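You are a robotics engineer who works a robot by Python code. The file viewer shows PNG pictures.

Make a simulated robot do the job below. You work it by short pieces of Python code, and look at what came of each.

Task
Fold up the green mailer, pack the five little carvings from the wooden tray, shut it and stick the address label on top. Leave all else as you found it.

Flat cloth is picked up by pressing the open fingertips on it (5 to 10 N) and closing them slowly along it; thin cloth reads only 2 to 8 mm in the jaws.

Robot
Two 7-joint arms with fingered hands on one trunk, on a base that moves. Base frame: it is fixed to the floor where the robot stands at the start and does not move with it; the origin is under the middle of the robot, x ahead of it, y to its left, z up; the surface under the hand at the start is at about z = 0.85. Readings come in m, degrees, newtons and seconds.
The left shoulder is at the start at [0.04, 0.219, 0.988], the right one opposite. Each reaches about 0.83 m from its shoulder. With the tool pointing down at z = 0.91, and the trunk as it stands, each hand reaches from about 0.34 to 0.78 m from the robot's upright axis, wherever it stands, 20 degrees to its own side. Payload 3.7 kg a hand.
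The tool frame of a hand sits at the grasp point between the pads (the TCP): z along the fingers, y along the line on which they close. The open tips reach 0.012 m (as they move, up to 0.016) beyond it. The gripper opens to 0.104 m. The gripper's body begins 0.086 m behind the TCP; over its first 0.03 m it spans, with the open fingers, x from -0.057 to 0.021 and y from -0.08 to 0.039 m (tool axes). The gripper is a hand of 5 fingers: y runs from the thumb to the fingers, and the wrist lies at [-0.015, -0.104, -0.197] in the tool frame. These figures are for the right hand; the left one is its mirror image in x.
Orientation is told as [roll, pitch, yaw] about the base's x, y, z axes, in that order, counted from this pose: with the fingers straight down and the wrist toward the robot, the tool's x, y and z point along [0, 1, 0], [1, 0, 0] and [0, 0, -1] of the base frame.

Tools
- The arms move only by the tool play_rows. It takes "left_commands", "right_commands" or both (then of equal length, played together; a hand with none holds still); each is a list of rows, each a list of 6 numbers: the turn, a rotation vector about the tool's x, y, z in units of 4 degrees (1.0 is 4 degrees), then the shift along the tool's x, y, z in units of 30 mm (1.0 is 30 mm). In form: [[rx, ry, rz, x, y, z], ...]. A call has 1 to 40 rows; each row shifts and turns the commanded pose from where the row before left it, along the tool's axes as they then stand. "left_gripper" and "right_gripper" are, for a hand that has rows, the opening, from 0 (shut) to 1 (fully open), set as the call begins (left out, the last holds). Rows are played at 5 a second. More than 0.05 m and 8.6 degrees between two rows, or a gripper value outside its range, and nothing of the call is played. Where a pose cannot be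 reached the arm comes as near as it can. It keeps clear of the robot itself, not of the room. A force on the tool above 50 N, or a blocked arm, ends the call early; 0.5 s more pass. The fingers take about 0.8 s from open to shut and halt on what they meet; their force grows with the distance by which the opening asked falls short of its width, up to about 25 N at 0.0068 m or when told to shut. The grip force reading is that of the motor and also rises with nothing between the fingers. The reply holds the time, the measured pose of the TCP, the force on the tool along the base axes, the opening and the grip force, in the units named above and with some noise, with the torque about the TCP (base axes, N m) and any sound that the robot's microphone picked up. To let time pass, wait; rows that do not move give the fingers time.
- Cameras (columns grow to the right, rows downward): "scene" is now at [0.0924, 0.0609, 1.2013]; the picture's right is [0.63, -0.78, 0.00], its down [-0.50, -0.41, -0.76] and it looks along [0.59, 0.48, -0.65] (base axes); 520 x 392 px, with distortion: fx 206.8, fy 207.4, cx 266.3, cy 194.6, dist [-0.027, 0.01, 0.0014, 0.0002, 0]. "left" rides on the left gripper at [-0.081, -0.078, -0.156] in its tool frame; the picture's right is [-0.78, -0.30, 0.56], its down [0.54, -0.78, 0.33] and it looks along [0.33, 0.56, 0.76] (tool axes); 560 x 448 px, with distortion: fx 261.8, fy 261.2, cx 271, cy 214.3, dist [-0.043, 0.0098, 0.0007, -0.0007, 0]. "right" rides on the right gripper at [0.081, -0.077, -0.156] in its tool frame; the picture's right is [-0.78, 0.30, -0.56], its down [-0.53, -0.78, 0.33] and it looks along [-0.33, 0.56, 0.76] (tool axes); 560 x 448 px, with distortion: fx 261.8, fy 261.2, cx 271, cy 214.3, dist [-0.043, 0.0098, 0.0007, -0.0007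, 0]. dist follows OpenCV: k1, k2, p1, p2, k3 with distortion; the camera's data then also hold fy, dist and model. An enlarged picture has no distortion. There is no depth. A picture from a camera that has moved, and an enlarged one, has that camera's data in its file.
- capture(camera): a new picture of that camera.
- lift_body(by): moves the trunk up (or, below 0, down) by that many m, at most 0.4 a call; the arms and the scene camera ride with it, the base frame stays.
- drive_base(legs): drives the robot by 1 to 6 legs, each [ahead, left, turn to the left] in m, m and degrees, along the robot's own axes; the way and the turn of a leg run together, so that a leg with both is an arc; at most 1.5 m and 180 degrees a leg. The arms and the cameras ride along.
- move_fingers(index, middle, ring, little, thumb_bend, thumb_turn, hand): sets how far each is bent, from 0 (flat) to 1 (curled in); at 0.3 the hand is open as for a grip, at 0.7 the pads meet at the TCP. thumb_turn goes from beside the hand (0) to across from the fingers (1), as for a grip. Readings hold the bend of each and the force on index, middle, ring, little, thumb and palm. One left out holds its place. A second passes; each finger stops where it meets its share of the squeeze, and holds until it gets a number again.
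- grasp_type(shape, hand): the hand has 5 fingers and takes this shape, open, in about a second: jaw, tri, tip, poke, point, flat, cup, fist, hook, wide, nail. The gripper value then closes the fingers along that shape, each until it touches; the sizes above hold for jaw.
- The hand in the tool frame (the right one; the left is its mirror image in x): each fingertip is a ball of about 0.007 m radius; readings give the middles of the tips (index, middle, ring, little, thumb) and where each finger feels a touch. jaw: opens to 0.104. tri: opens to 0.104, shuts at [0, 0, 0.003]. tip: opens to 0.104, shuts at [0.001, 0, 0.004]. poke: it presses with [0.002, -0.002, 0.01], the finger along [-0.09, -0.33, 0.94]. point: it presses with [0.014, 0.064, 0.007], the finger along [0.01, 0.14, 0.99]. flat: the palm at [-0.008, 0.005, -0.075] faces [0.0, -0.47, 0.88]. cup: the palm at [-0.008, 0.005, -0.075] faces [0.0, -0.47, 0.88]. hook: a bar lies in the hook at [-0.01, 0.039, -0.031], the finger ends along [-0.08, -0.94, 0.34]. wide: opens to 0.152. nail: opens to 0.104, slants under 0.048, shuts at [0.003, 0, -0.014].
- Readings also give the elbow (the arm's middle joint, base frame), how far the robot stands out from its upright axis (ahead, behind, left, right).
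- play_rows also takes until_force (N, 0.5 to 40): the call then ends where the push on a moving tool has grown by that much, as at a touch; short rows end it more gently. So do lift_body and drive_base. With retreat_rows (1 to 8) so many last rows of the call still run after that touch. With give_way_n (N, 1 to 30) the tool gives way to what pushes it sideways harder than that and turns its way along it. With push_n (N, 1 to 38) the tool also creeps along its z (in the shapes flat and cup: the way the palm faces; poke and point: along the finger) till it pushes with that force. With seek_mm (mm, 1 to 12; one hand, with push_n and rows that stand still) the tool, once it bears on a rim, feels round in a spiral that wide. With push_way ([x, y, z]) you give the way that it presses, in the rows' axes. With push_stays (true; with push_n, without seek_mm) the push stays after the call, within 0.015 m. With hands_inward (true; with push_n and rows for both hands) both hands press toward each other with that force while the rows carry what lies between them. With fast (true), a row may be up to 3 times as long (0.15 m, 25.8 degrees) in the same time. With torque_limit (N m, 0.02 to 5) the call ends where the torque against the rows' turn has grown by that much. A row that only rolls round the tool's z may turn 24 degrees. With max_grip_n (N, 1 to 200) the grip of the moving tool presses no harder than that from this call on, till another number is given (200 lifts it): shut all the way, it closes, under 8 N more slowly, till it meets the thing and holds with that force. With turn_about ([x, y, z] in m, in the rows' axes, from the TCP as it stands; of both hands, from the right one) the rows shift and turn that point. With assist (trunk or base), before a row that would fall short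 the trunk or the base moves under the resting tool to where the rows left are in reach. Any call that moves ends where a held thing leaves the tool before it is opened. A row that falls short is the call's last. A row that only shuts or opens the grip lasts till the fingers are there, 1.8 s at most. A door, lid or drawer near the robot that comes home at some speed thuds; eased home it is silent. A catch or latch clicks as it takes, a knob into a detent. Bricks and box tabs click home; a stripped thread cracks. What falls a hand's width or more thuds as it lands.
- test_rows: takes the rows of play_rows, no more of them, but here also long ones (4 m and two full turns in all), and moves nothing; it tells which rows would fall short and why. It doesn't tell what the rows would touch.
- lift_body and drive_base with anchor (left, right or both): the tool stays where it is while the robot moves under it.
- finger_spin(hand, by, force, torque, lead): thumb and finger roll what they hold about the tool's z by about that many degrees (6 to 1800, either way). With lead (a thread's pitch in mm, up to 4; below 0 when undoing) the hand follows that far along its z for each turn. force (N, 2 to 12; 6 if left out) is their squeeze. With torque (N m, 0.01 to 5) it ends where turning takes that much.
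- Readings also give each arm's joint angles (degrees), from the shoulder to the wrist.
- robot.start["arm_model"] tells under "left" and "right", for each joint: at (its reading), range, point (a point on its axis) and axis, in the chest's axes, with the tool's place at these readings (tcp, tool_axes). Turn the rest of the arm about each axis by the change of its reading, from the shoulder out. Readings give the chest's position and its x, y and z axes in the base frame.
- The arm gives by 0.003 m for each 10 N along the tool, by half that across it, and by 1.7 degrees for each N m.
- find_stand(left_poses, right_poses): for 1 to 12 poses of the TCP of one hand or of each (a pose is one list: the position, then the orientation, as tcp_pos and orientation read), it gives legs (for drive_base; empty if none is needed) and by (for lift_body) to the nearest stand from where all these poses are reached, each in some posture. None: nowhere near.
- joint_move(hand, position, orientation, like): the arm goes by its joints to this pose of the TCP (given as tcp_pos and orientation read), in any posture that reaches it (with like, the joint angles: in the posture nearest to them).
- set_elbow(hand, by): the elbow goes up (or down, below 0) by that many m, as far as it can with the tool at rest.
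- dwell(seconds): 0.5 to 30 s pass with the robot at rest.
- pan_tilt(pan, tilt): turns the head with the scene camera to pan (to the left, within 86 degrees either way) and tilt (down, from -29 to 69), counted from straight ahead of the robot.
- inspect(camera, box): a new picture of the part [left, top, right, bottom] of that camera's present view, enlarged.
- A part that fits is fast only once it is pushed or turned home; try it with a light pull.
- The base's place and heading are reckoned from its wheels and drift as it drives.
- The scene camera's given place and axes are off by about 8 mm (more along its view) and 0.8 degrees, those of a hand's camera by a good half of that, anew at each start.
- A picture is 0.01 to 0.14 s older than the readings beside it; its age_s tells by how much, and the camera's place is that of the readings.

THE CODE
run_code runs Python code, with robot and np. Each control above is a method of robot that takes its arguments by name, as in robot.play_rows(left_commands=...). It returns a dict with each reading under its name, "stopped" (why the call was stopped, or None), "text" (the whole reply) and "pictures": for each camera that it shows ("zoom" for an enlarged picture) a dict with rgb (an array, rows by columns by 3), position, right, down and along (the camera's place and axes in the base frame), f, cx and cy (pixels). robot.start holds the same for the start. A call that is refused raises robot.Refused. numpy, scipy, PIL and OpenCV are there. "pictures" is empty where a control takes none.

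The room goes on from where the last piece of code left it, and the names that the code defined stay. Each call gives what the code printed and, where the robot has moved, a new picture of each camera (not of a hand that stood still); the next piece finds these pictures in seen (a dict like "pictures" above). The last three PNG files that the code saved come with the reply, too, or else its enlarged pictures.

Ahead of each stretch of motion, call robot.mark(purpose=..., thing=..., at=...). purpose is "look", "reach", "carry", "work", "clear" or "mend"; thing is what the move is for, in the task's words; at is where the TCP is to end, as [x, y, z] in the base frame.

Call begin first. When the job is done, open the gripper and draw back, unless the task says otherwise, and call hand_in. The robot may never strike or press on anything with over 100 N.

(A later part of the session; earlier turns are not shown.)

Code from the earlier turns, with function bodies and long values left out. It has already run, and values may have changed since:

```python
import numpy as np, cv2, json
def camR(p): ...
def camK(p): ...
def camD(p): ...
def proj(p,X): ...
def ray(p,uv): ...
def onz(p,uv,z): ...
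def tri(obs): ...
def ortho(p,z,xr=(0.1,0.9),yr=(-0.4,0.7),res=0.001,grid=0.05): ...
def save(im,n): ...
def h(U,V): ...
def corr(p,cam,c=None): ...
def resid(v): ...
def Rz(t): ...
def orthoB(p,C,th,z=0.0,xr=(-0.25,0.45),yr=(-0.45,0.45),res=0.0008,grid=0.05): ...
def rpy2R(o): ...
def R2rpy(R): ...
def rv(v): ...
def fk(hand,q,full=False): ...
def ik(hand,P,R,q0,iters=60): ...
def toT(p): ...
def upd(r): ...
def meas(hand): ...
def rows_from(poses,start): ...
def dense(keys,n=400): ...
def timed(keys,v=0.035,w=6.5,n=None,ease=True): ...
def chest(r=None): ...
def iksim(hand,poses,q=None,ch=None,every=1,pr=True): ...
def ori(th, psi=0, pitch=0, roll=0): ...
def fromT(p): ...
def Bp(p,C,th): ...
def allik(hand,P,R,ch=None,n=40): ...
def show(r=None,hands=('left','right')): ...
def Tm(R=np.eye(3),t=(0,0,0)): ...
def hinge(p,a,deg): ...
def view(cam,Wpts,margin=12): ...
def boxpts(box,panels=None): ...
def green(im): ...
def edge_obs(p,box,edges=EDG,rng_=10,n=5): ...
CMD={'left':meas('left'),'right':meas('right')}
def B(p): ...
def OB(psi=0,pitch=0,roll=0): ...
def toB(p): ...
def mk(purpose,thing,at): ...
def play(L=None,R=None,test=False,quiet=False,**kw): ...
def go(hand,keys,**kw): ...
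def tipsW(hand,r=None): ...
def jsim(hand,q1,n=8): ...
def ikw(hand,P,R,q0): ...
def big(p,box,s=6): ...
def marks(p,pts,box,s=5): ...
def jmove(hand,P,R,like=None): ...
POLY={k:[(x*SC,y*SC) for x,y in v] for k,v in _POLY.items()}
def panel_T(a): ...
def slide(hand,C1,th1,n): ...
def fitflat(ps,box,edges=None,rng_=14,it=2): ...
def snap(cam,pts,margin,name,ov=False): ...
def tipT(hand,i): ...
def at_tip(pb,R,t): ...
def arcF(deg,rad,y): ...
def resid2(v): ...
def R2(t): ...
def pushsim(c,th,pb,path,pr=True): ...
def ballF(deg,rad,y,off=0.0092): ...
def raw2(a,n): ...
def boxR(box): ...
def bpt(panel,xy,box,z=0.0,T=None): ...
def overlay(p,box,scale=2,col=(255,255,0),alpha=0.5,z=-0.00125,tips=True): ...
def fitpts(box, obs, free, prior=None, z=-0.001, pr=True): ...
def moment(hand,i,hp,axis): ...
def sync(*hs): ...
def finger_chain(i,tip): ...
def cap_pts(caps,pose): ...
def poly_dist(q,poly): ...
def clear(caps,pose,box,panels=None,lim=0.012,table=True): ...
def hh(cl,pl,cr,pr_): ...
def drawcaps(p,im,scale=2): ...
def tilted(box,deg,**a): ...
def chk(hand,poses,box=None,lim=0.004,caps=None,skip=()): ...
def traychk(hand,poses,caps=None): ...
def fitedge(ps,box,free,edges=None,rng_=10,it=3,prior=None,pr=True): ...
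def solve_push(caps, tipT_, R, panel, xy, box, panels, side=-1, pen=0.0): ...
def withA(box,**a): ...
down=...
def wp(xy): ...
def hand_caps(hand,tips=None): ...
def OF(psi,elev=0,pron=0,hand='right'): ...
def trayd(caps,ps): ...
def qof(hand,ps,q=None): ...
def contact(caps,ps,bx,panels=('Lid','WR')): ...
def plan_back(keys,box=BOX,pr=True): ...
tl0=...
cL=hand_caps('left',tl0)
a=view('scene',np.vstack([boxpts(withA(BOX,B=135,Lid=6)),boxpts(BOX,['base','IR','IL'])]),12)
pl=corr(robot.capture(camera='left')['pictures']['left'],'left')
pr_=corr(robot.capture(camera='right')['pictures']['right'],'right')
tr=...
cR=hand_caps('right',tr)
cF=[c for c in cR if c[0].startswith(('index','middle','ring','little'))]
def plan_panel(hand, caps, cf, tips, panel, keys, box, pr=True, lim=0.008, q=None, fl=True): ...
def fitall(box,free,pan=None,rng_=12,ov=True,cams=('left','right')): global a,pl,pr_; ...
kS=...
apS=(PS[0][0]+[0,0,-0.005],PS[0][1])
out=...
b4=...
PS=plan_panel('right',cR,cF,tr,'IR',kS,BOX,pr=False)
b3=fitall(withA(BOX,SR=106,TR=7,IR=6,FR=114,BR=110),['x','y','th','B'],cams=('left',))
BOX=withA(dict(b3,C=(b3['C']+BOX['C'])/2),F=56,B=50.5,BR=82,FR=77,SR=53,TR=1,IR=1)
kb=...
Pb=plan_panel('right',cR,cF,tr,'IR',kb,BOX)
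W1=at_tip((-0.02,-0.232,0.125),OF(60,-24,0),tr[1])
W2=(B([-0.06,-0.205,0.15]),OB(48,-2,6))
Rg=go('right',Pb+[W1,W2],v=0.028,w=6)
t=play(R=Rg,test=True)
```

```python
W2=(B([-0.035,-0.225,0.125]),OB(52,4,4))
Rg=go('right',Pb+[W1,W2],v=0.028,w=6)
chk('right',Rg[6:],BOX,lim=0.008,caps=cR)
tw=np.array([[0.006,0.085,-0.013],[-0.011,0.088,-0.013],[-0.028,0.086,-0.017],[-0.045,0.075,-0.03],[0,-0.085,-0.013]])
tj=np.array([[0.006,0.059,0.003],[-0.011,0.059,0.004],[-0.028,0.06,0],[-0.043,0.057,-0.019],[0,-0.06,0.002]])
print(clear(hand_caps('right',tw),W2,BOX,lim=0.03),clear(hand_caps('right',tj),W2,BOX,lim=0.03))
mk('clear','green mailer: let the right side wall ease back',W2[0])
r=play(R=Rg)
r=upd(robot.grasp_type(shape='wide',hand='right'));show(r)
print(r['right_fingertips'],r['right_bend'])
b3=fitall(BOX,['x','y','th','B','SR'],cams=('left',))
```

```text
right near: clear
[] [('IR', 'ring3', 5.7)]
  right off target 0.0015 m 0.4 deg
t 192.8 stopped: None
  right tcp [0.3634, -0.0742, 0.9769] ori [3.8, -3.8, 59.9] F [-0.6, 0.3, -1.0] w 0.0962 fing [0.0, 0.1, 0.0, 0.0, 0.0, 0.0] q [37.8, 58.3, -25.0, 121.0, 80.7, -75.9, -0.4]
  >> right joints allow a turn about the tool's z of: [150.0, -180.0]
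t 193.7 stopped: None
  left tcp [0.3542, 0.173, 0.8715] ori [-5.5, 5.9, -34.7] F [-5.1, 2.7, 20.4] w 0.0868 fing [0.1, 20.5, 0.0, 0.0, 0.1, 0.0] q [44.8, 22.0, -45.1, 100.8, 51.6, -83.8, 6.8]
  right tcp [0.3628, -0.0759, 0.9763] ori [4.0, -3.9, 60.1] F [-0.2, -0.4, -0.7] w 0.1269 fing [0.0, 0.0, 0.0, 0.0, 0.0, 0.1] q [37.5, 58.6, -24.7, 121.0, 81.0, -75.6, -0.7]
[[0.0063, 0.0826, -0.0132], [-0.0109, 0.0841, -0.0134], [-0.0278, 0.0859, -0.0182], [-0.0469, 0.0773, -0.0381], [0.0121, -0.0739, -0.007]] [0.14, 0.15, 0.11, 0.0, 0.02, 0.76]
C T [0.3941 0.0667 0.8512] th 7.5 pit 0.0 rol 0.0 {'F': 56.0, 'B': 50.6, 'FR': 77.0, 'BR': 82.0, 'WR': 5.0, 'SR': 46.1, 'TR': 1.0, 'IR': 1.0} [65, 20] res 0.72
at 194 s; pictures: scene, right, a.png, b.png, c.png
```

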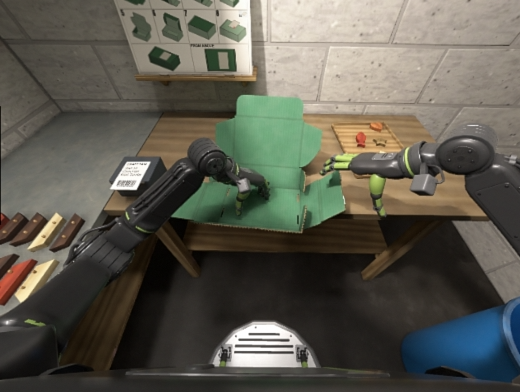

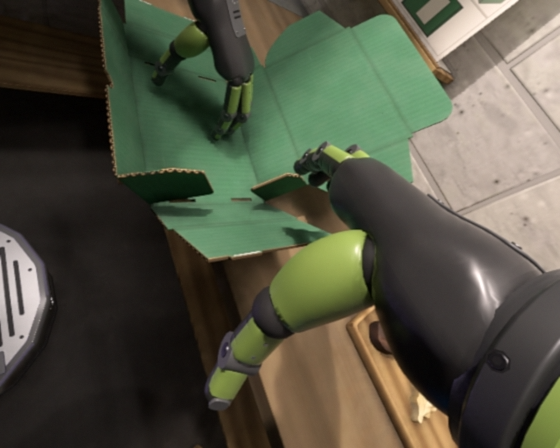

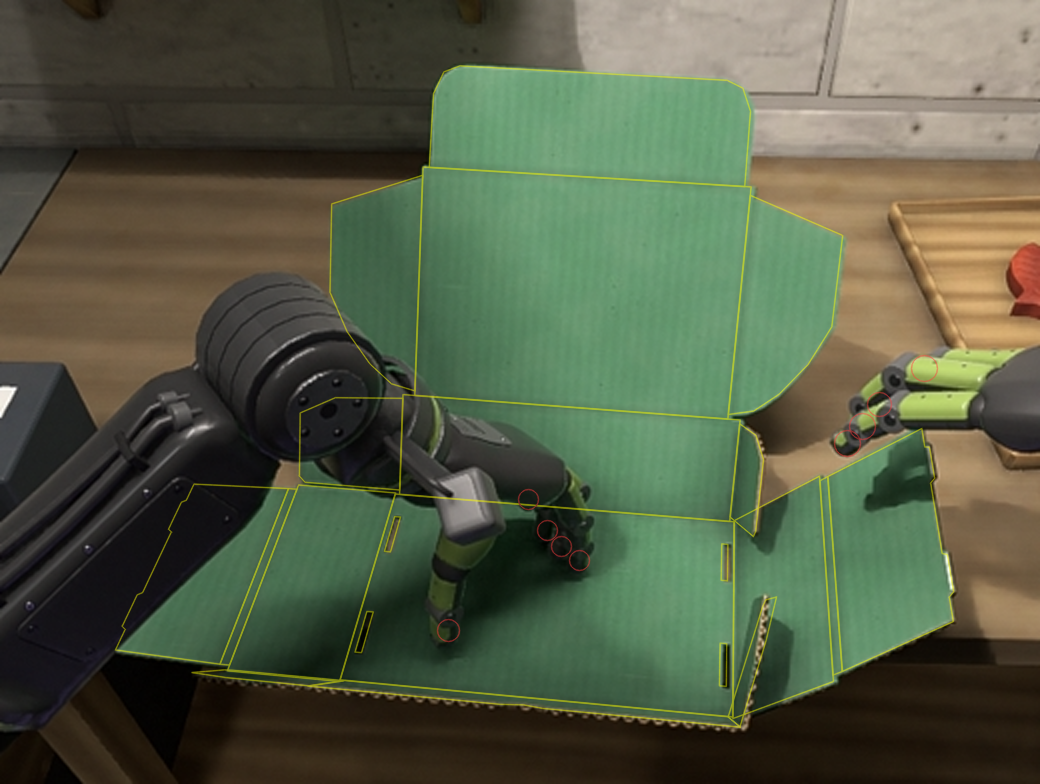

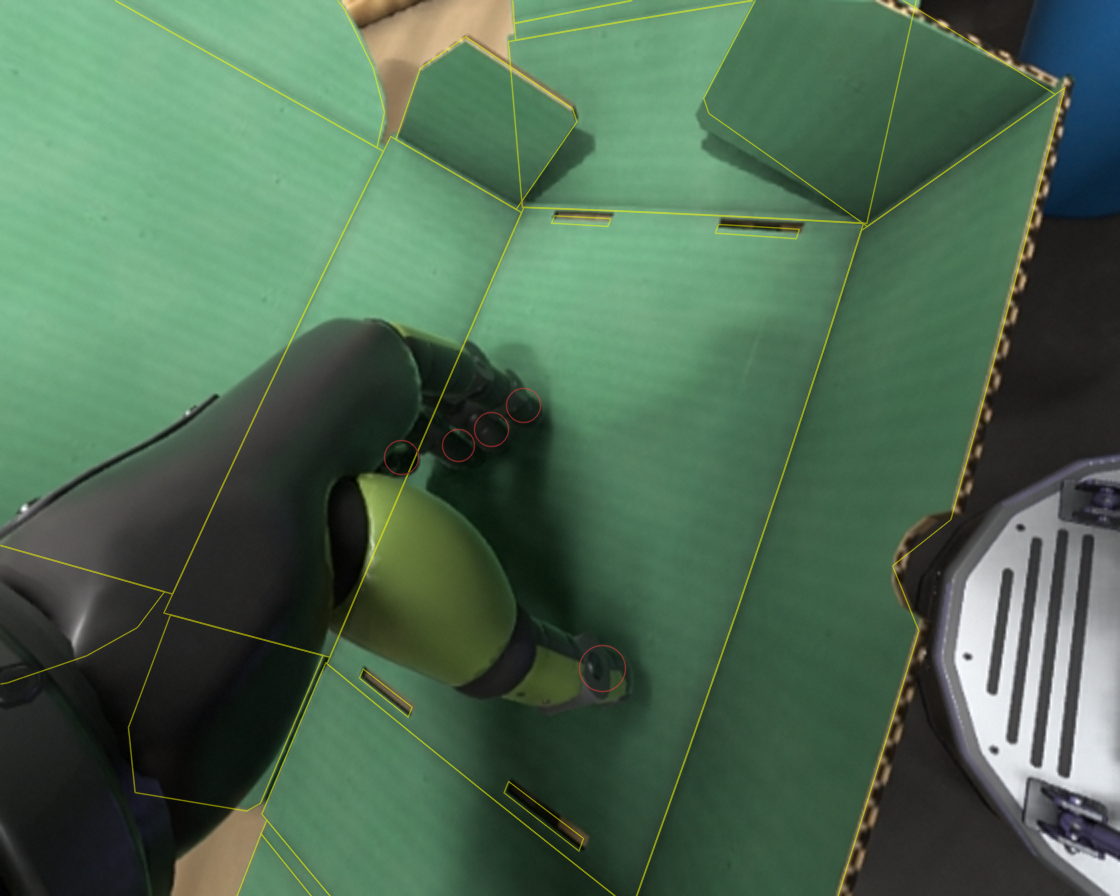

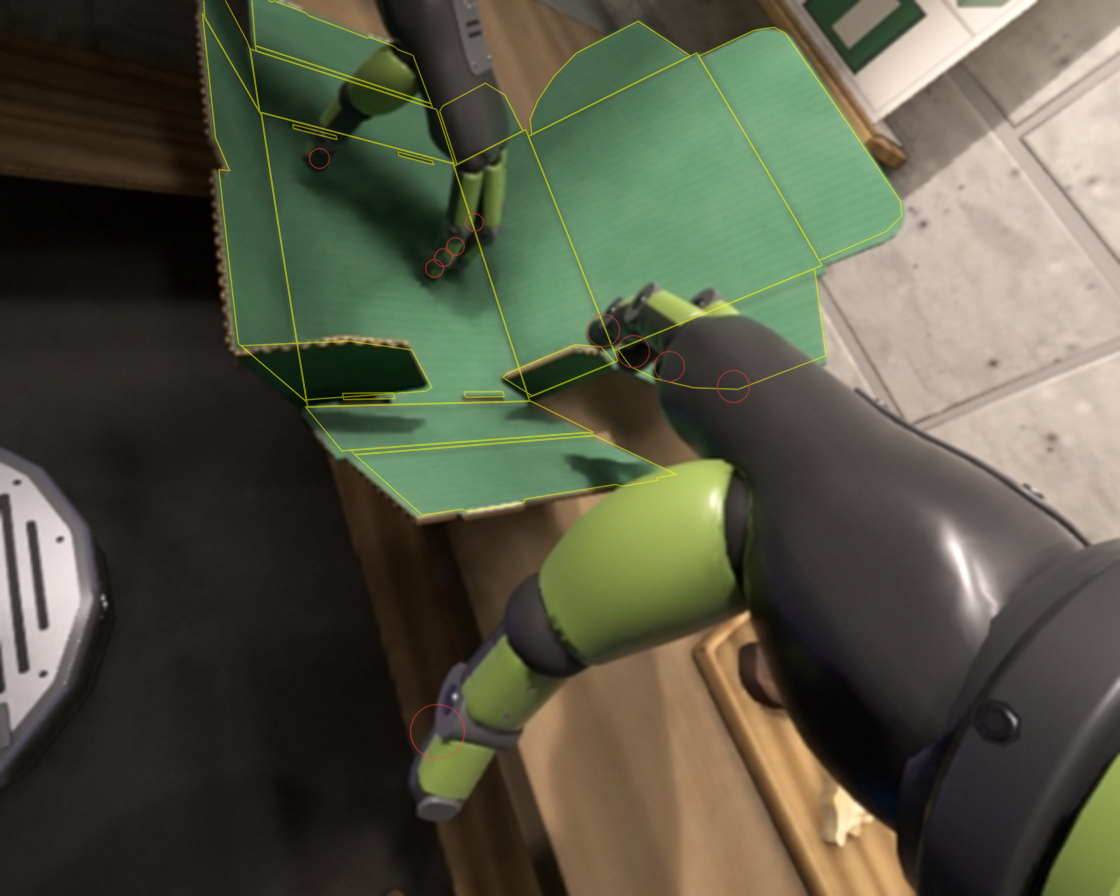

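```python
BOX=withA(dict(b3,C=(b3['C']+BOX['C'])/2),F=56,B=50.5,BR=82,FR=79,SR=46,TR=0,IR=0)
tk=tl0*[-1,1,1]
cK=hand_caps('right',tk)
print([(c[0],np.round(c[1],3).tolist(),np.round(c[2],3).tolist(),c[3]) for c in cK if c[0].startswith(('thumb','thenar','index'))])
cT=[c for c in cK if c[0].startswith(('thumb','thenar'))]
mL=meas('left')
kK=[(dict(F=56,FR=79),OB(26,30,6),4,(-0.128,-0.092)),
    (dict(F=68,FR=79),OB(27,18,6),4,(-0.122,-0.092)),
    (dict(F=80,FR=82),OB(28,5,6),4,(-0.114,-0.092)),
    (dict(F=87,FR=86),OB(28,-4,5),4,(-0.104,-0.092)),
    (dict(F=89,FR=87),OB(28,-8,4),4,(-0.097,-0.092))]
PK=plan_panel('right',cK,cT,tk,'F',kK,BOX,lim=0.012)
for p in PK: print(hh(cL,mL,cK,p),np.round(toB(tk[[0,1,2,3]]@p[1].T+p[0]),3).tolist())
```

```text
[('index1', [0.007, 0.024, -0.07], [0.006, 0.049, -0.039], 0.0095), ('index2', [0.006, 0.049, -0.039], [0.006, 0.053, -0.017], 0.0085), ('index3', [0.006, 0.053, -0.017], [0.006, 0.049, 0.004], 0.0072), ('thumb3', [0.001, -0.05, -0.017], [0.0, -0.053, 0.004], 0.008), ('thumbIP', [-0.003, -0.05, -0.017], [0.005, -0.05, -0.017], 0.009), ('thumb2', [0.001, -0.045, -0.043], [0.001, -0.05, -0.017], 0.009), ('thenar', [0.006, -0.03, -0.092], [0.003, -0.04, -0.06], 0.016)]
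{'F': 56, 'FR': 79} tip [-0.118 -0.092  0.034] ('thumbIP', array([-0.145, -0.1  ])) [('FR', 'thumbIP', 8.0)] [  8.  31. -40. 141.  -3. -64.  39.] 0.000 tray 0.270
{'F': 68, 'FR': 79} tip [-0.107 -0.092  0.036] ('thumb2', array([-0.147, -0.096])) [('FR', 'thumbIP', 9.3)] [ 22.  30. -43. 136.  13. -77.  40.] 0.000 tray 0.258
{'F': 80, 'FR': 82} tip [-0.1   -0.092  0.033] ('thumb2', array([-0.148, -0.094])) [] [ 35.  30. -49. 127.  28. -85.  44.] 0.000 tray 0.249
{'F': 87, 'FR': 86} tip [-0.099 -0.092  0.026] ('thumb2', array([-0.148, -0.09 ])) [('base', 'middle3', 8.2), ('table', 'middle3', 10.7)] [ 45.  31. -57. 121.  37. -87.  48.] 0.000 tray 0.245
{'F': 89, 'FR': 87} tip [-0.108 -0.092  0.019] ('thenar', array([-0.156, -0.084])) [('base', 'middle3', -5.0), ('table', 'middle3', -2.5)] [ 51.  32. -65. 119.  41. -86.  53.] 0.000 tray 0.249
('palm', 'index3', 51.4) [[-0.041, -0.048, 0.082], [-0.033, -0.063, 0.081], [-0.026, -0.077, 0.083], [-0.024, -0.097, 0.095]]
('palm', 'index2', 38.6) [[-0.025, -0.043, 0.065], [-0.016, -0.058, 0.063], [-0.008, -0.072, 0.066], [-0.004, -0.091, 0.079]]
('index1', 'middle2', 25.2) [[-0.014, -0.04, 0.04], [-0.006, -0.054, 0.038], [0.002, -0.068, 0.041], [0.009, -0.085, 0.054]]
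('index2', 'middle2', 20.8) [[-0.013, -0.04, 0.017], [-0.005, -0.055, 0.015], [0.004, -0.068, 0.017], [0.012, -0.084, 0.032]]
('camera', 'camera', 16.4) [[-0.023, -0.041, 0.003], [-0.015, -0.055, 0.002], [-0.006, -0.068, 0.004], [0.003, -0.084, 0.019]]
at 194 s; pictures: none, as the robot has not moved
```

```python
r=upd(robot.dwell(seconds=0.5));print(r['right_fingertips'],r['right_bend'],r['right_grip_width'])
W,rad,nm=cap_pts(hand_caps('left'),meas('left'));sel=[i for i,n in enumerate(nm) if not n.startswith(('wrist','cam'))]
q=view('right',W[sel],25);save(drawcaps(q,cv2.resize(q['rgb'],None,fx=2,fy=2,interpolation=cv2.INTER_CUBIC)),'a.png')
W,rad,nm=cap_pts(hand_caps('right'),meas('right'));sel=[i for i,n in enumerate(nm) if not n.startswith(('wrist','cam'))]
q=view('scene',W[sel],14);save(drawcaps(q,cv2.resize(q['rgb'],None,fx=2,fy=2,interpolation=cv2.INTER_CUBIC)),'b.png')
q=corr(robot.capture(camera='right')['pictures']['right'],'right');save(drawcaps(q,cv2.resize(q['rgb'],None,fx=2,fy=2,interpolation=cv2.INTER_CUBIC)),'c.png')
```

```text
[[0.0063, 0.0826, -0.0132], [-0.0109, 0.0841, -0.0134], [-0.0274, 0.0846, -0.0165], [-0.0461, 0.0769, -0.0383], [0.0008, -0.0824, -0.0151]] [0.14, 0.16, 0.13, 0.0, 0.0, 1.0] 0.1512
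at 194 s; pictures: scene, a.png, b.png, c.png
```

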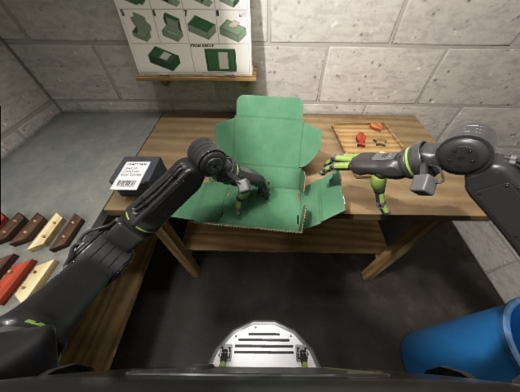

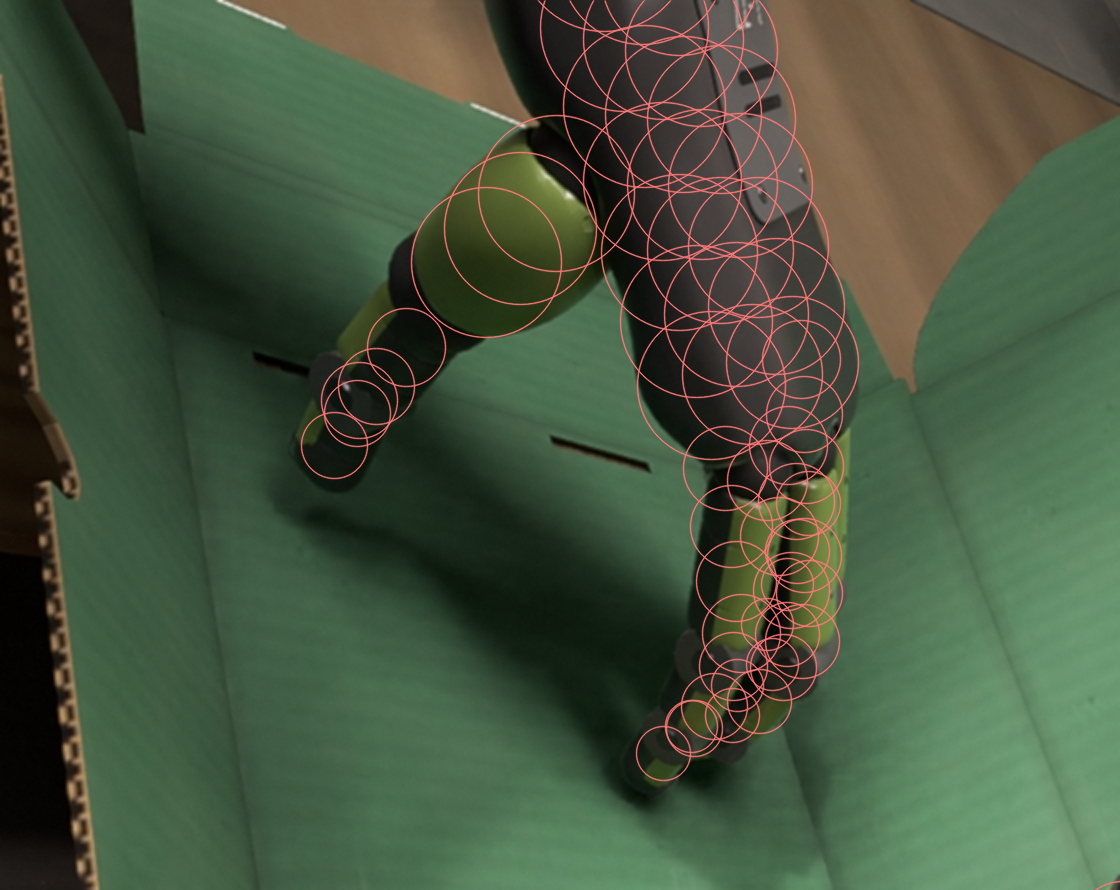

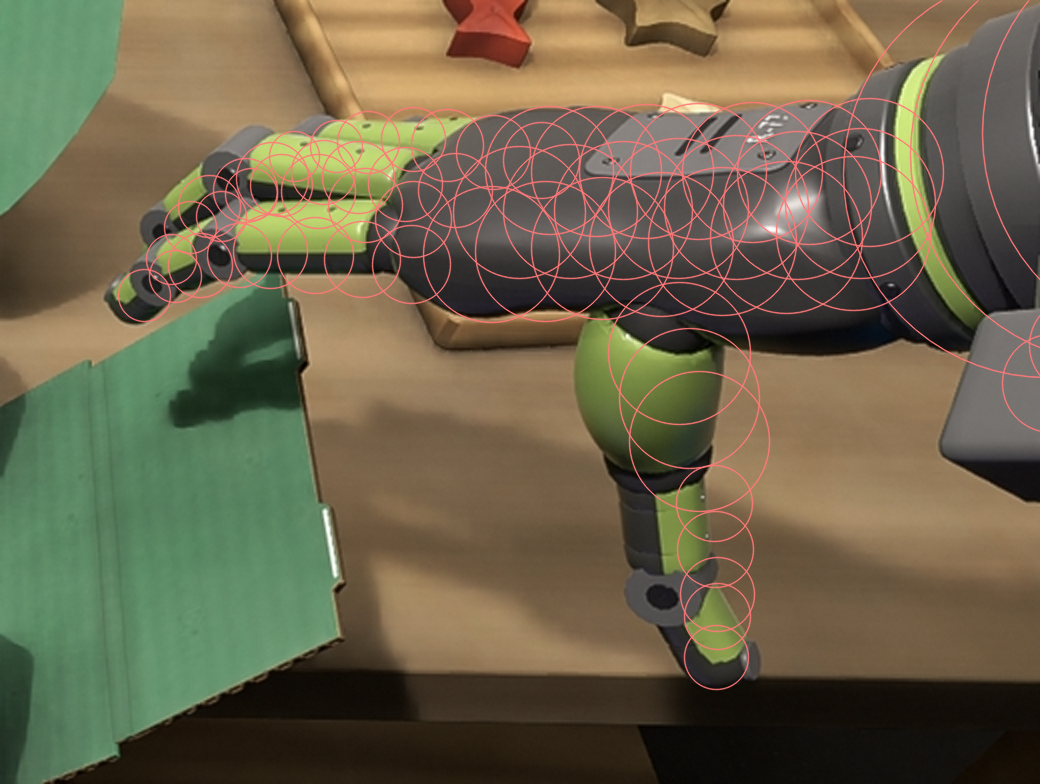

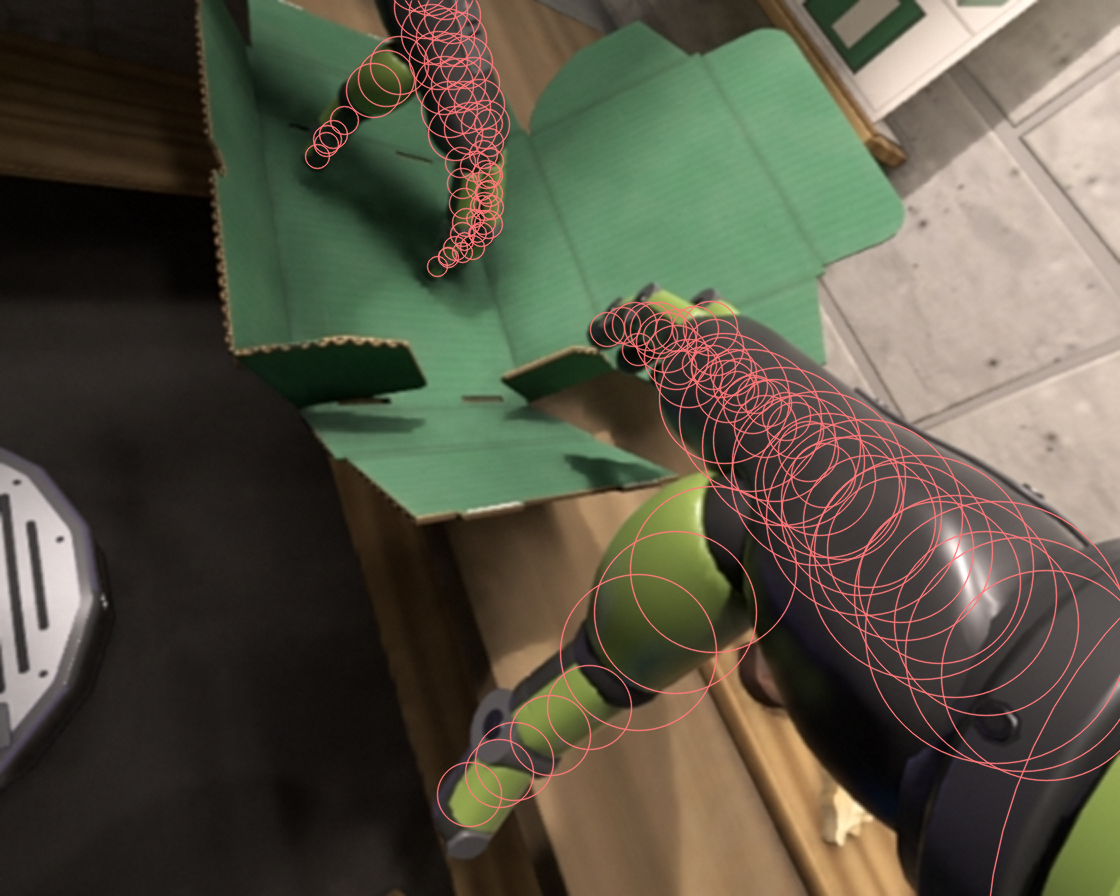

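```python
tj=np.array([[0.006,0.0595,0.003],[-0.011,0.0595,0.004],[-0.028,0.06,0],[-0.043,0.057,-0.019],[0,-0.0605,0.002]])
cK=hand_caps('right',tj);cT=[c for c in cK if c[0].startswith(('thumb','thenar'))]
def poseK(F,R_,Ym,Zm,box=BOX):
    lo,hi=-0.08,0.04;bx=withA(box,F=F)
    for _ in range(14):
        m=(lo+hi)/2;ps=at_tip((m,Ym,Zm),R_,tj[1])
        W,rad,nm=cap_pts(cT,ps);T=panel_T(bx['a'])['F'];q=(toB(W)-T[:3,3])@T[:3,:3]
        pen=((poly_dist(q,POLY['F'])-rad).min()<0) or (q[rad>0.015][:,2].min()>0 and False) or q[0,2]>0
        if pen: hi=m
        else: lo=m
    return at_tip((lo,Ym,Zm),R_,tj[1])
for psi,Ym in((22,-0.058),(28,-0.05)):
    PK=[]
    for F,pit,Zm in((56,17,0.026),(68,15,0.021),(80,12,0.016),(88.5,10,0.010),(88.5,10,0.007)):
        ps=poseK(F,OB(psi,pit,5),Ym,Zm);PK.append(ps);bx=withA(BOX,F=F,FR=min(88,79+(F-56)*0.3))
        print(F,'mid',np.round(toB(ps[0]+ps[1]@tj[1]),3),'thumb',np.round(toB(ps[0]+ps[1]@tj[4]),3),contact(cT,ps,bx,['F'])[1:],[x for x in clear(cK,ps,bx,lim=0.012) if x[0] not in('F','base','table')],[x for x in clear([c for c in cK if c not in cT] if False else [c for c in cK if not c[0].startswith(('thumb','thenar'))],ps,bx,['F'],lim=0.03,table=False)],hh(cL,mL,cK,ps),np.round(qof('right',ps)[0]))
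```

```text
56 mid [-0.02  -0.058  0.026] thumb [-0.131 -0.091 -0.006] ('thenar', array([-0.156, -0.094])) [('FR', 'palm', -3.7)] [('F', 'palm', 28.2)] ('index3', 'index3', 42.4) [ 17.  29. -48. 134.   0. -77.  45.]
68 mid [-0.009 -0.058  0.021] thumb [-0.121 -0.092 -0.007] ('thenar', array([-0.152, -0.094])) [('FR', 'palm', -5.1)] [('F', 'palm', 20.2)] ('index3', 'index3', 32.5) [ 20.  29. -48. 132.   4. -78.  46.]
80 mid [ 0.002 -0.058  0.016] thumb [-0.111 -0.092 -0.006] ('thenar', array([-0.149, -0.092])) [('FR', 'palm', -2.4)] [('F', 'palm', 16.3)] ('index3', 'index3', 23.3) [ 24.  29. -49. 129.   9. -79.  47.]
88.5 mid [ 0.01  -0.058  0.01 ] thumb [-0.104 -0.092 -0.008] ('thenar', array([-0.149, -0.091])) [('FR', 'palm', -0.7)] [('F', 'palm', 12.6)] ('index3', 'index3', 17.9) [ 27.  30. -50. 127.  12. -80.  47.]
88.5 mid [ 0.009 -0.058  0.007] thumb [-0.105 -0.092 -0.011] ('thenar', array([-0.149, -0.091])) [('FR', 'palm', -3.7)] [('F', 'palm', 9.8)] ('index3', 'index3', 18.3) [ 26.  29. -50. 126.  12. -79.  47.]
56 mid [-0.024 -0.05   0.026] thumb [-0.131 -0.095 -0.006] ('thenar', array([-0.156, -0.098])) [('FR', 'palm', -1.3)] [('F', 'palm', 27.6)] ('index3', 'middle3', 43.7) [ 17.  31. -47. 134.   7. -72.  41.]
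68 mid [-0.013 -0.05   0.021] thumb [-0.121 -0.095 -0.007] ('thenar', array([-0.152, -0.097])) [('FR', 'palm', -2.7)] [('F', 'palm', 19.5)] ('index3', 'index3', 34.0) [ 20.  32. -47. 132.  10. -73.  41.]
80 mid [-0.002 -0.05   0.016] thumb [-0.111 -0.096 -0.006] ('thenar', array([-0.149, -0.095])) [('FR', 'palm', -0.4)] [('F', 'palm', 15.6)] ('index3', 'index3', 23.3) [ 25.  32. -49. 129.  15. -75.  42.]
88.5 mid [ 0.006 -0.05   0.01 ] thumb [-0.104 -0.096 -0.008] ('thenar', array([-0.149, -0.094])) [('FR', 'palm', 1.1)] [('F', 'palm', 11.9)] ('index3', 'index3', 16.2) [ 27.  31. -49. 126.  18. -75.  42.]
88.5 mid [ 0.005 -0.05   0.007] thumb [-0.105 -0.096 -0.011] ('thenar', array([-0.149, -0.093])) [('FR', 'palm', -1.6)] [('F', 'palm', 9.1)] ('index3', 'index3', 16.7) [ 27.  31. -49. 126.  17. -75.  42.]
at 194 s; pictures: none, as the robot has not moved
```

```python
for psi,Ym,rol in((28,-0.043,1),(32,-0.04,2)):
    PK=[]
    for F,pit,Zm in((56,15,0.028),(68,13,0.022),(80,11,0.016),(88.5,8,0.010),(88.5,8,0.007)):
        ps=poseK(F,OB(psi,pit,rol),Ym,Zm);PK.append(ps);bx=withA(BOX,F=F,FR=min(88,79+(F-56)*0.3))
        print(F,'mid',np.round(toB(ps[0]+ps[1]@tj[1]),3),'thumb',np.round(toB(ps[0]+ps[1]@tj[4]),3),contact(cT,ps,bx,['F'])[1:],[x for x in clear(cK,ps,bx,lim=0.012) if x[0] not in('F','base','table')],hh(cL,mL,cK,ps),hh([c for c in cL if c[0].startswith('cam')],mL,cK,ps))
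print(np.round(toB(tipsW('left')),3))
```

```text
56 mid [-0.022 -0.043  0.028] thumb [-0.13  -0.088 -0.001] ('thenar', array([-0.16 , -0.086])) [] ('index1', 'middle2', 36.9) ('camera', 'palm', 89.0)
68 mid [-0.012 -0.043  0.022] thumb [-0.121 -0.088 -0.003] ('thenar', array([-0.153, -0.085])) [('FR', 'palm', 10.0)] ('index2', 'middle2', 28.5) ('camera', 'camera', 82.6)
80 mid [-0.001 -0.043  0.016] thumb [-0.11  -0.089 -0.005] ('thenar', array([-0.15 , -0.083])) [('FR', 'palm', 9.8)] ('index3', 'index3', 18.2) ('camera', 'camera', 68.7)
88.5 mid [ 0.007 -0.043  0.01 ] thumb [-0.104 -0.089 -0.005] ('thenar', array([-0.149, -0.081])) [] ('index3', 'index3', 11.0) ('camera', 'camera', 54.9)
88.5 mid [ 0.006 -0.043  0.007] thumb [-0.104 -0.089 -0.008] ('thenar', array([-0.149, -0.081])) [('FR', 'palm', 10.0)] ('index3', 'index3', 11.7) ('camera', 'camera', 56.6)
56 mid [-0.025 -0.04   0.028] thumb [-0.13  -0.092 -0.001] ('thenar', array([-0.16 , -0.092])) [('FR', 'palm', 11.2)] ('index1', 'middle2', 38.5) ('camera', 'palm', 90.8)
68 mid [-0.016 -0.04   0.022] thumb [-0.121 -0.093 -0.003] ('thenar', array([-0.153, -0.09 ])) [('FR', 'palm', 8.9)] ('index2', 'middle2', 30.1) ('camera', 'camera', 90.3)
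80 mid [-0.004 -0.04   0.016] thumb [-0.11  -0.093 -0.005] ('thenar', array([-0.15 , -0.089])) [('FR', 'palm', 9.0)] ('index2', 'middle2', 19.2) ('camera', 'camera', 76.7)
88.5 mid [ 0.003 -0.04   0.01 ] thumb [-0.104 -0.094 -0.004] ('thenar', array([-0.146, -0.087])) [('FR', 'palm', 11.6)] ('index2', 'middle2', 12.0) ('camera', 'camera', 63.0)
88.5 mid [ 0.003 -0.04   0.007] thumb [-0.104 -0.094 -0.007] ('thenar', array([-0.146, -0.087])) [('FR', 'palm', 9.5)] ('index2', 'middle2', 12.5) ('camera', 'camera', 64.5)
[[ 0.021 -0.017  0.012]
 [ 0.032 -0.004  0.011]
 [ 0.044  0.007  0.012]
 [ 0.057  0.02   0.026]
 [-0.049  0.055  0.023]]
at 194 s; pictures: none, as the robot has not moved
```

```python
PK=[poseK(F,OB(28,pit,1),-0.045,Zm) for F,pit,Zm in((56,15,0.028),(68,13,0.022),(80,11,0.016),(86,8,0.011),(86,8,0.008))]
sync('right');RB=Rz(BOX['th'])
K0=(PK[0][0]+RB@np.array([-0.008,0,0.006]),PK[0][1])
app=go('right',[at_tip((-0.015,-0.085,0.118),OB(38,10,3),tj[1]),at_tip((-0.029,-0.05,0.085),OB(30,14,1),tj[1]),K0],v=0.028,w=6)
chk('right',app,BOX,lim=0.007,caps=cK);print([hh(cL,mL,cK,p)[2] for p in app])
psh=timed([K0]+PK,v=0.011,w=4)
print(len(app),len(psh))
t=play(R=app+psh,test=True)
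mk('reach','green mailer: astride the front wall',K0[0])
r=play(R=app,right_gripper=0.69)
print(r['right_fingertips'])
mk('work','green mailer: front wall upright, hold the base',PK[-1][0])
r=play(R=psh)
print(np.round(toB(tipsW('right')),3),r['right_touch'])
b3=fitall(withA(BOX,F=86,FR=85),['x','y','th','B','F'],cams=('left',))
```

```text
right near: clear
[149.4, 128.9, 106.9, 86.0, 66.8, 50.7, 40.5, 40.5, 43.2, 44.0]
10 6
TEST 16 rows: every row is in reach
right fingertips at the last pose, as now bent (base frame): [[0.385, 0.134, 0.88], [0.396, 0.121, 0.879], [0.405, 0.107, 0.882], [0.408, 0.086, 0.902], [0.254, 0.035, 0.858]]
  right off target 0.0012 m 0.4 deg
t 196.9 stopped: None
  right tcp [0.2917, 0.0798, 0.8744] ori [0.7, -14.7, 35.6] F [0.0, 0.2, -0.8] w 0.0978 fing [0.1, 0.0, 0.0, 0.0, 0.1, 0.1] q [27.5, 32.0, -56.4, 135.2, 6.4, -81.4, 47.7]
  >> right joints allow a turn about the tool's z of: [60.0, -280.0]
[[0.0064, 0.0596, 0.0033], [-0.0116, 0.059, 0.0043], [-0.0269, 0.0602, -0.0003], [-0.0427, 0.0568, -0.0189], [0.0001, -0.0597, 0.001]]
  right off target 0.0020 m 0.4 deg
t 198.9 stopped: None
  right tcp [0.3218, 0.0851, 0.8557] ori [0.8, -7.9, 35.2] F [-0.5, -0.5, 2.0] w 0.0974 fing [0.0, 0.8, 0.0, 0.0, 1.8, 0.1] q [32.0, 29.8, -54.3, 125.8, 15.9, -81.4, 44.3]
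  >> right joints allow a turn about the tool's z of: [50.0, -200.0]
[[-0.005 -0.028  0.01 ]
 [ 0.003 -0.044  0.008]
 [ 0.011 -0.058  0.013]
 [ 0.013 -0.074  0.03 ]
 [-0.108 -0.089 -0.005]] [None, [-0.0154, 0.0623, 0.0105], None, None, [0.0045, -0.025, -0.0681]]
C T [0.394  0.0674 0.8512] th 7.4 pit 0.0 rol 0.0 {'F': 86.0, 'B': 49.9, 'FR': 85.0, 'BR': 82.0, 'WR': 5.0, 'SR': 46.0} [51, 13] res 0.70
at 199 s; pictures: scene, right, a.png, b.png, c.png
```

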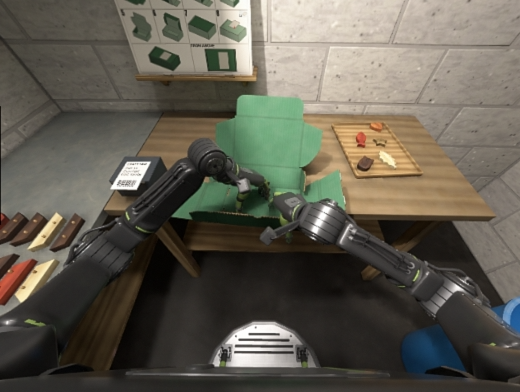

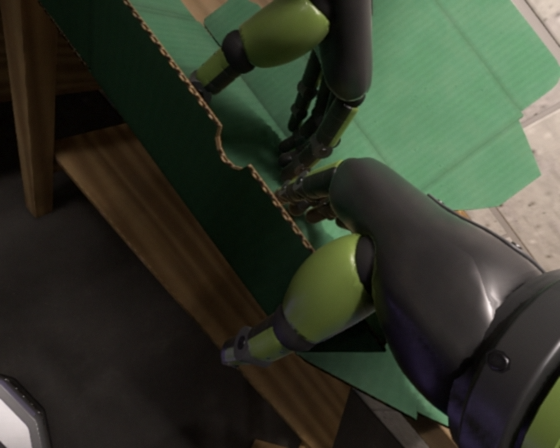

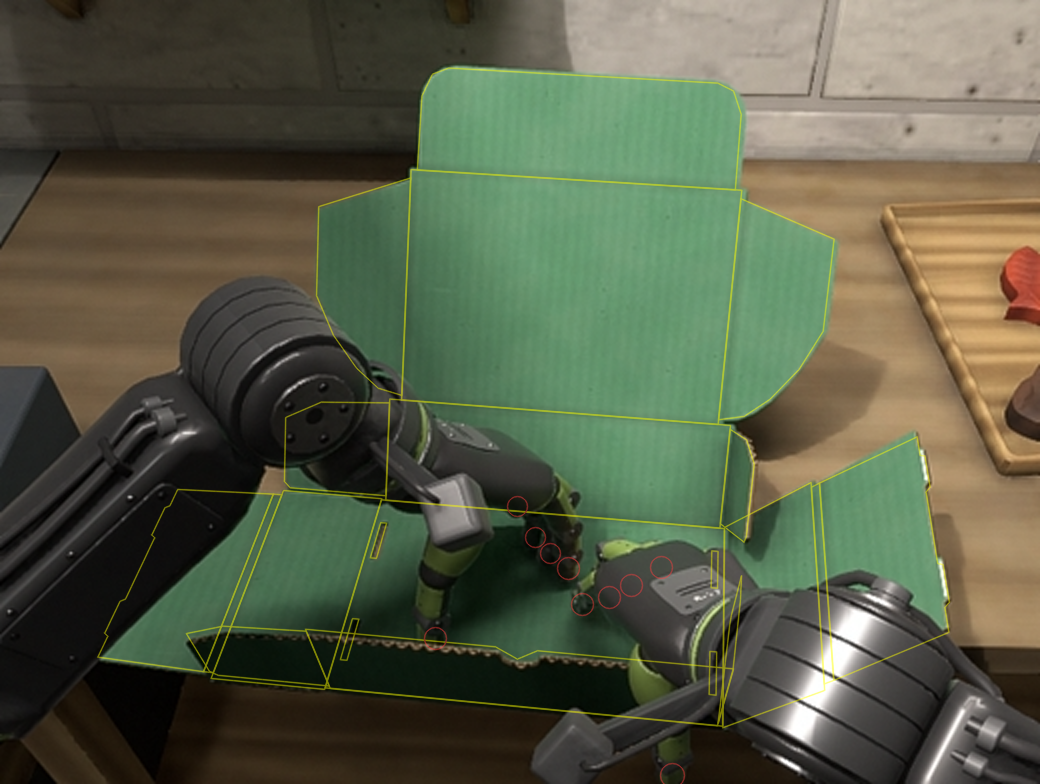

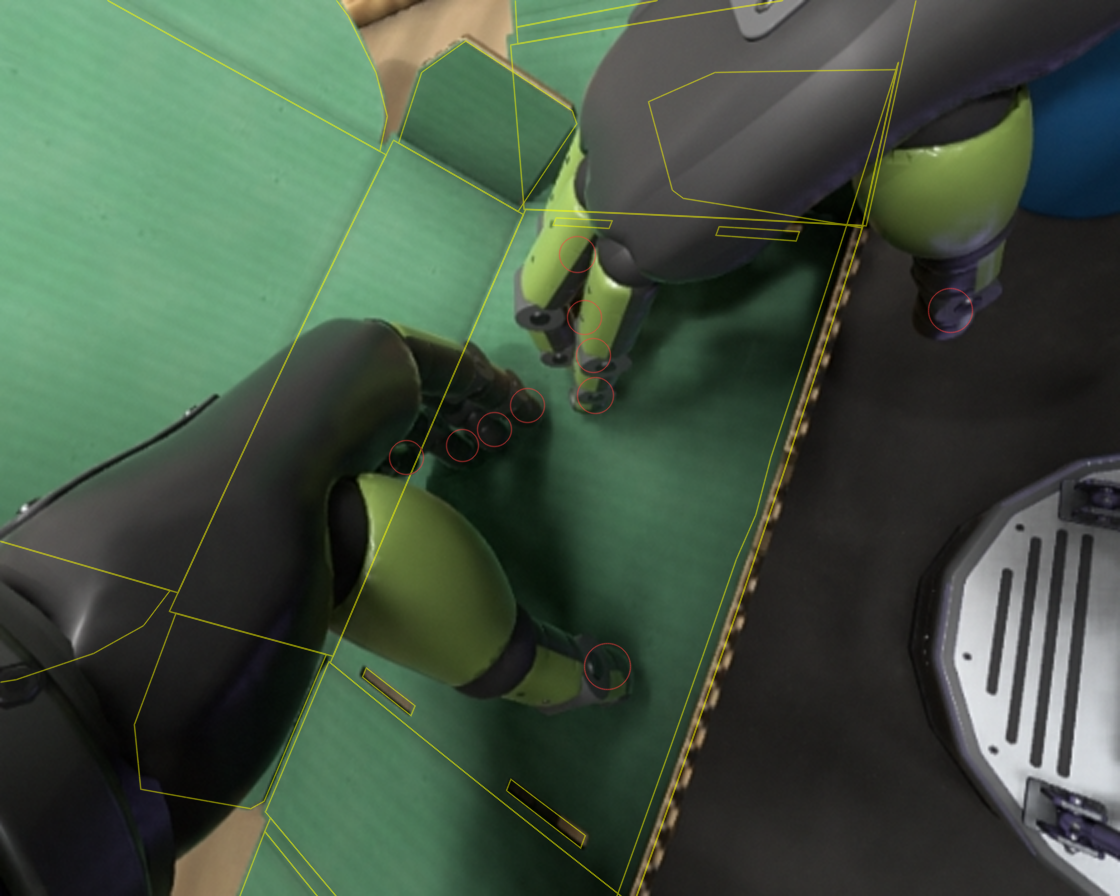

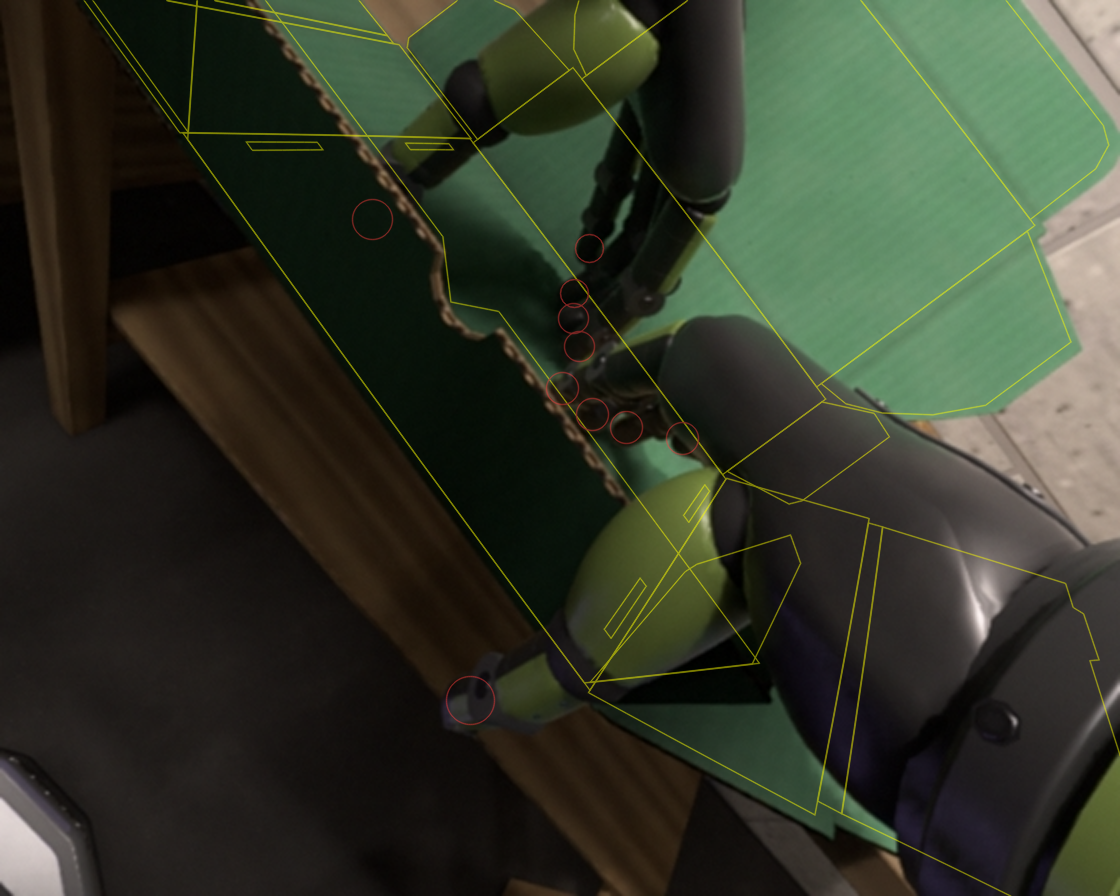

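```python
b4=fitpts(withA(BOX,F=84,FR=85),[(pr_,{'notchR':(503,333),'notchL':(439,246)}),(a,{'notchR':(540,656),'notchL':(495,652)})],['F'])
dF=np.radians(88.5-b4['a']['F'])*0.066;print(dF)
sync('right')
Pn=(CMD['right'][0]+RB@np.array([min(dF,0.005),0,0.0005]),CMD['right'][1])
r=play(R=go('right',[Pn],n=2,ease=False),quiet=True)
r=play(R=[CMD['right']]*3,push_n=16,push_way=down(Pn[1]),push_stays=True)
print(np.round(toB(tipsW('right')),3),r['right_touch'])
b3=fitall(withA(BOX,F=88,FR=87),['x','y','th','B'],cams=('left',))
```

```text
C T [0.3932 0.066  0.8512] th 7.5 pit 0.0 rol 0.0 {'F': 84.2, 'B': 50.5, 'FR': 85.0, 'BR': 82.0, 'WR': 5.0, 'SR': 46.0}
 px res med 0.9 max 6.9
0.004916582219913454
  right off target 0.0037 m 1.2 deg
t 201.4 stopped: None
  right tcp [0.3283, 0.0861, 0.8552] ori [0.8, -9.6, 35.1] F [-2.7, -2.1, 13.3] w 0.0945 fing [2.9, 9.4, 0.0, 0.0, 0.9, 0.0] q [31.4, 30.2, -54.2, 125.2, 14.5, -79.1, 44.2]
  >> right joints allow a turn about the tool's z of: [60.0, -200.0]
[[-0.007 -0.033  0.007]
 [ 0.003 -0.047  0.01 ]
 [ 0.006 -0.064  0.012]
 [ 0.012 -0.078  0.026]
 [-0.096 -0.086 -0.008]] [[0.0059, 0.0495, 0.011], [-0.0128, 0.0548, 0.0107], None, None, [0.0045, -0.021, -0.0698]]
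C T [0.3934 0.0665 0.8512] th 7.5 pit 0.0 rol 0.0 {'F': 88.0, 'B': 49.9, 'FR': 87.0, 'BR': 82.0, 'WR': 5.0, 'SR': 46.0} [50, 11] res 0.74
at 201 s; pictures: scene, right, a.png, b.png, c.png
```

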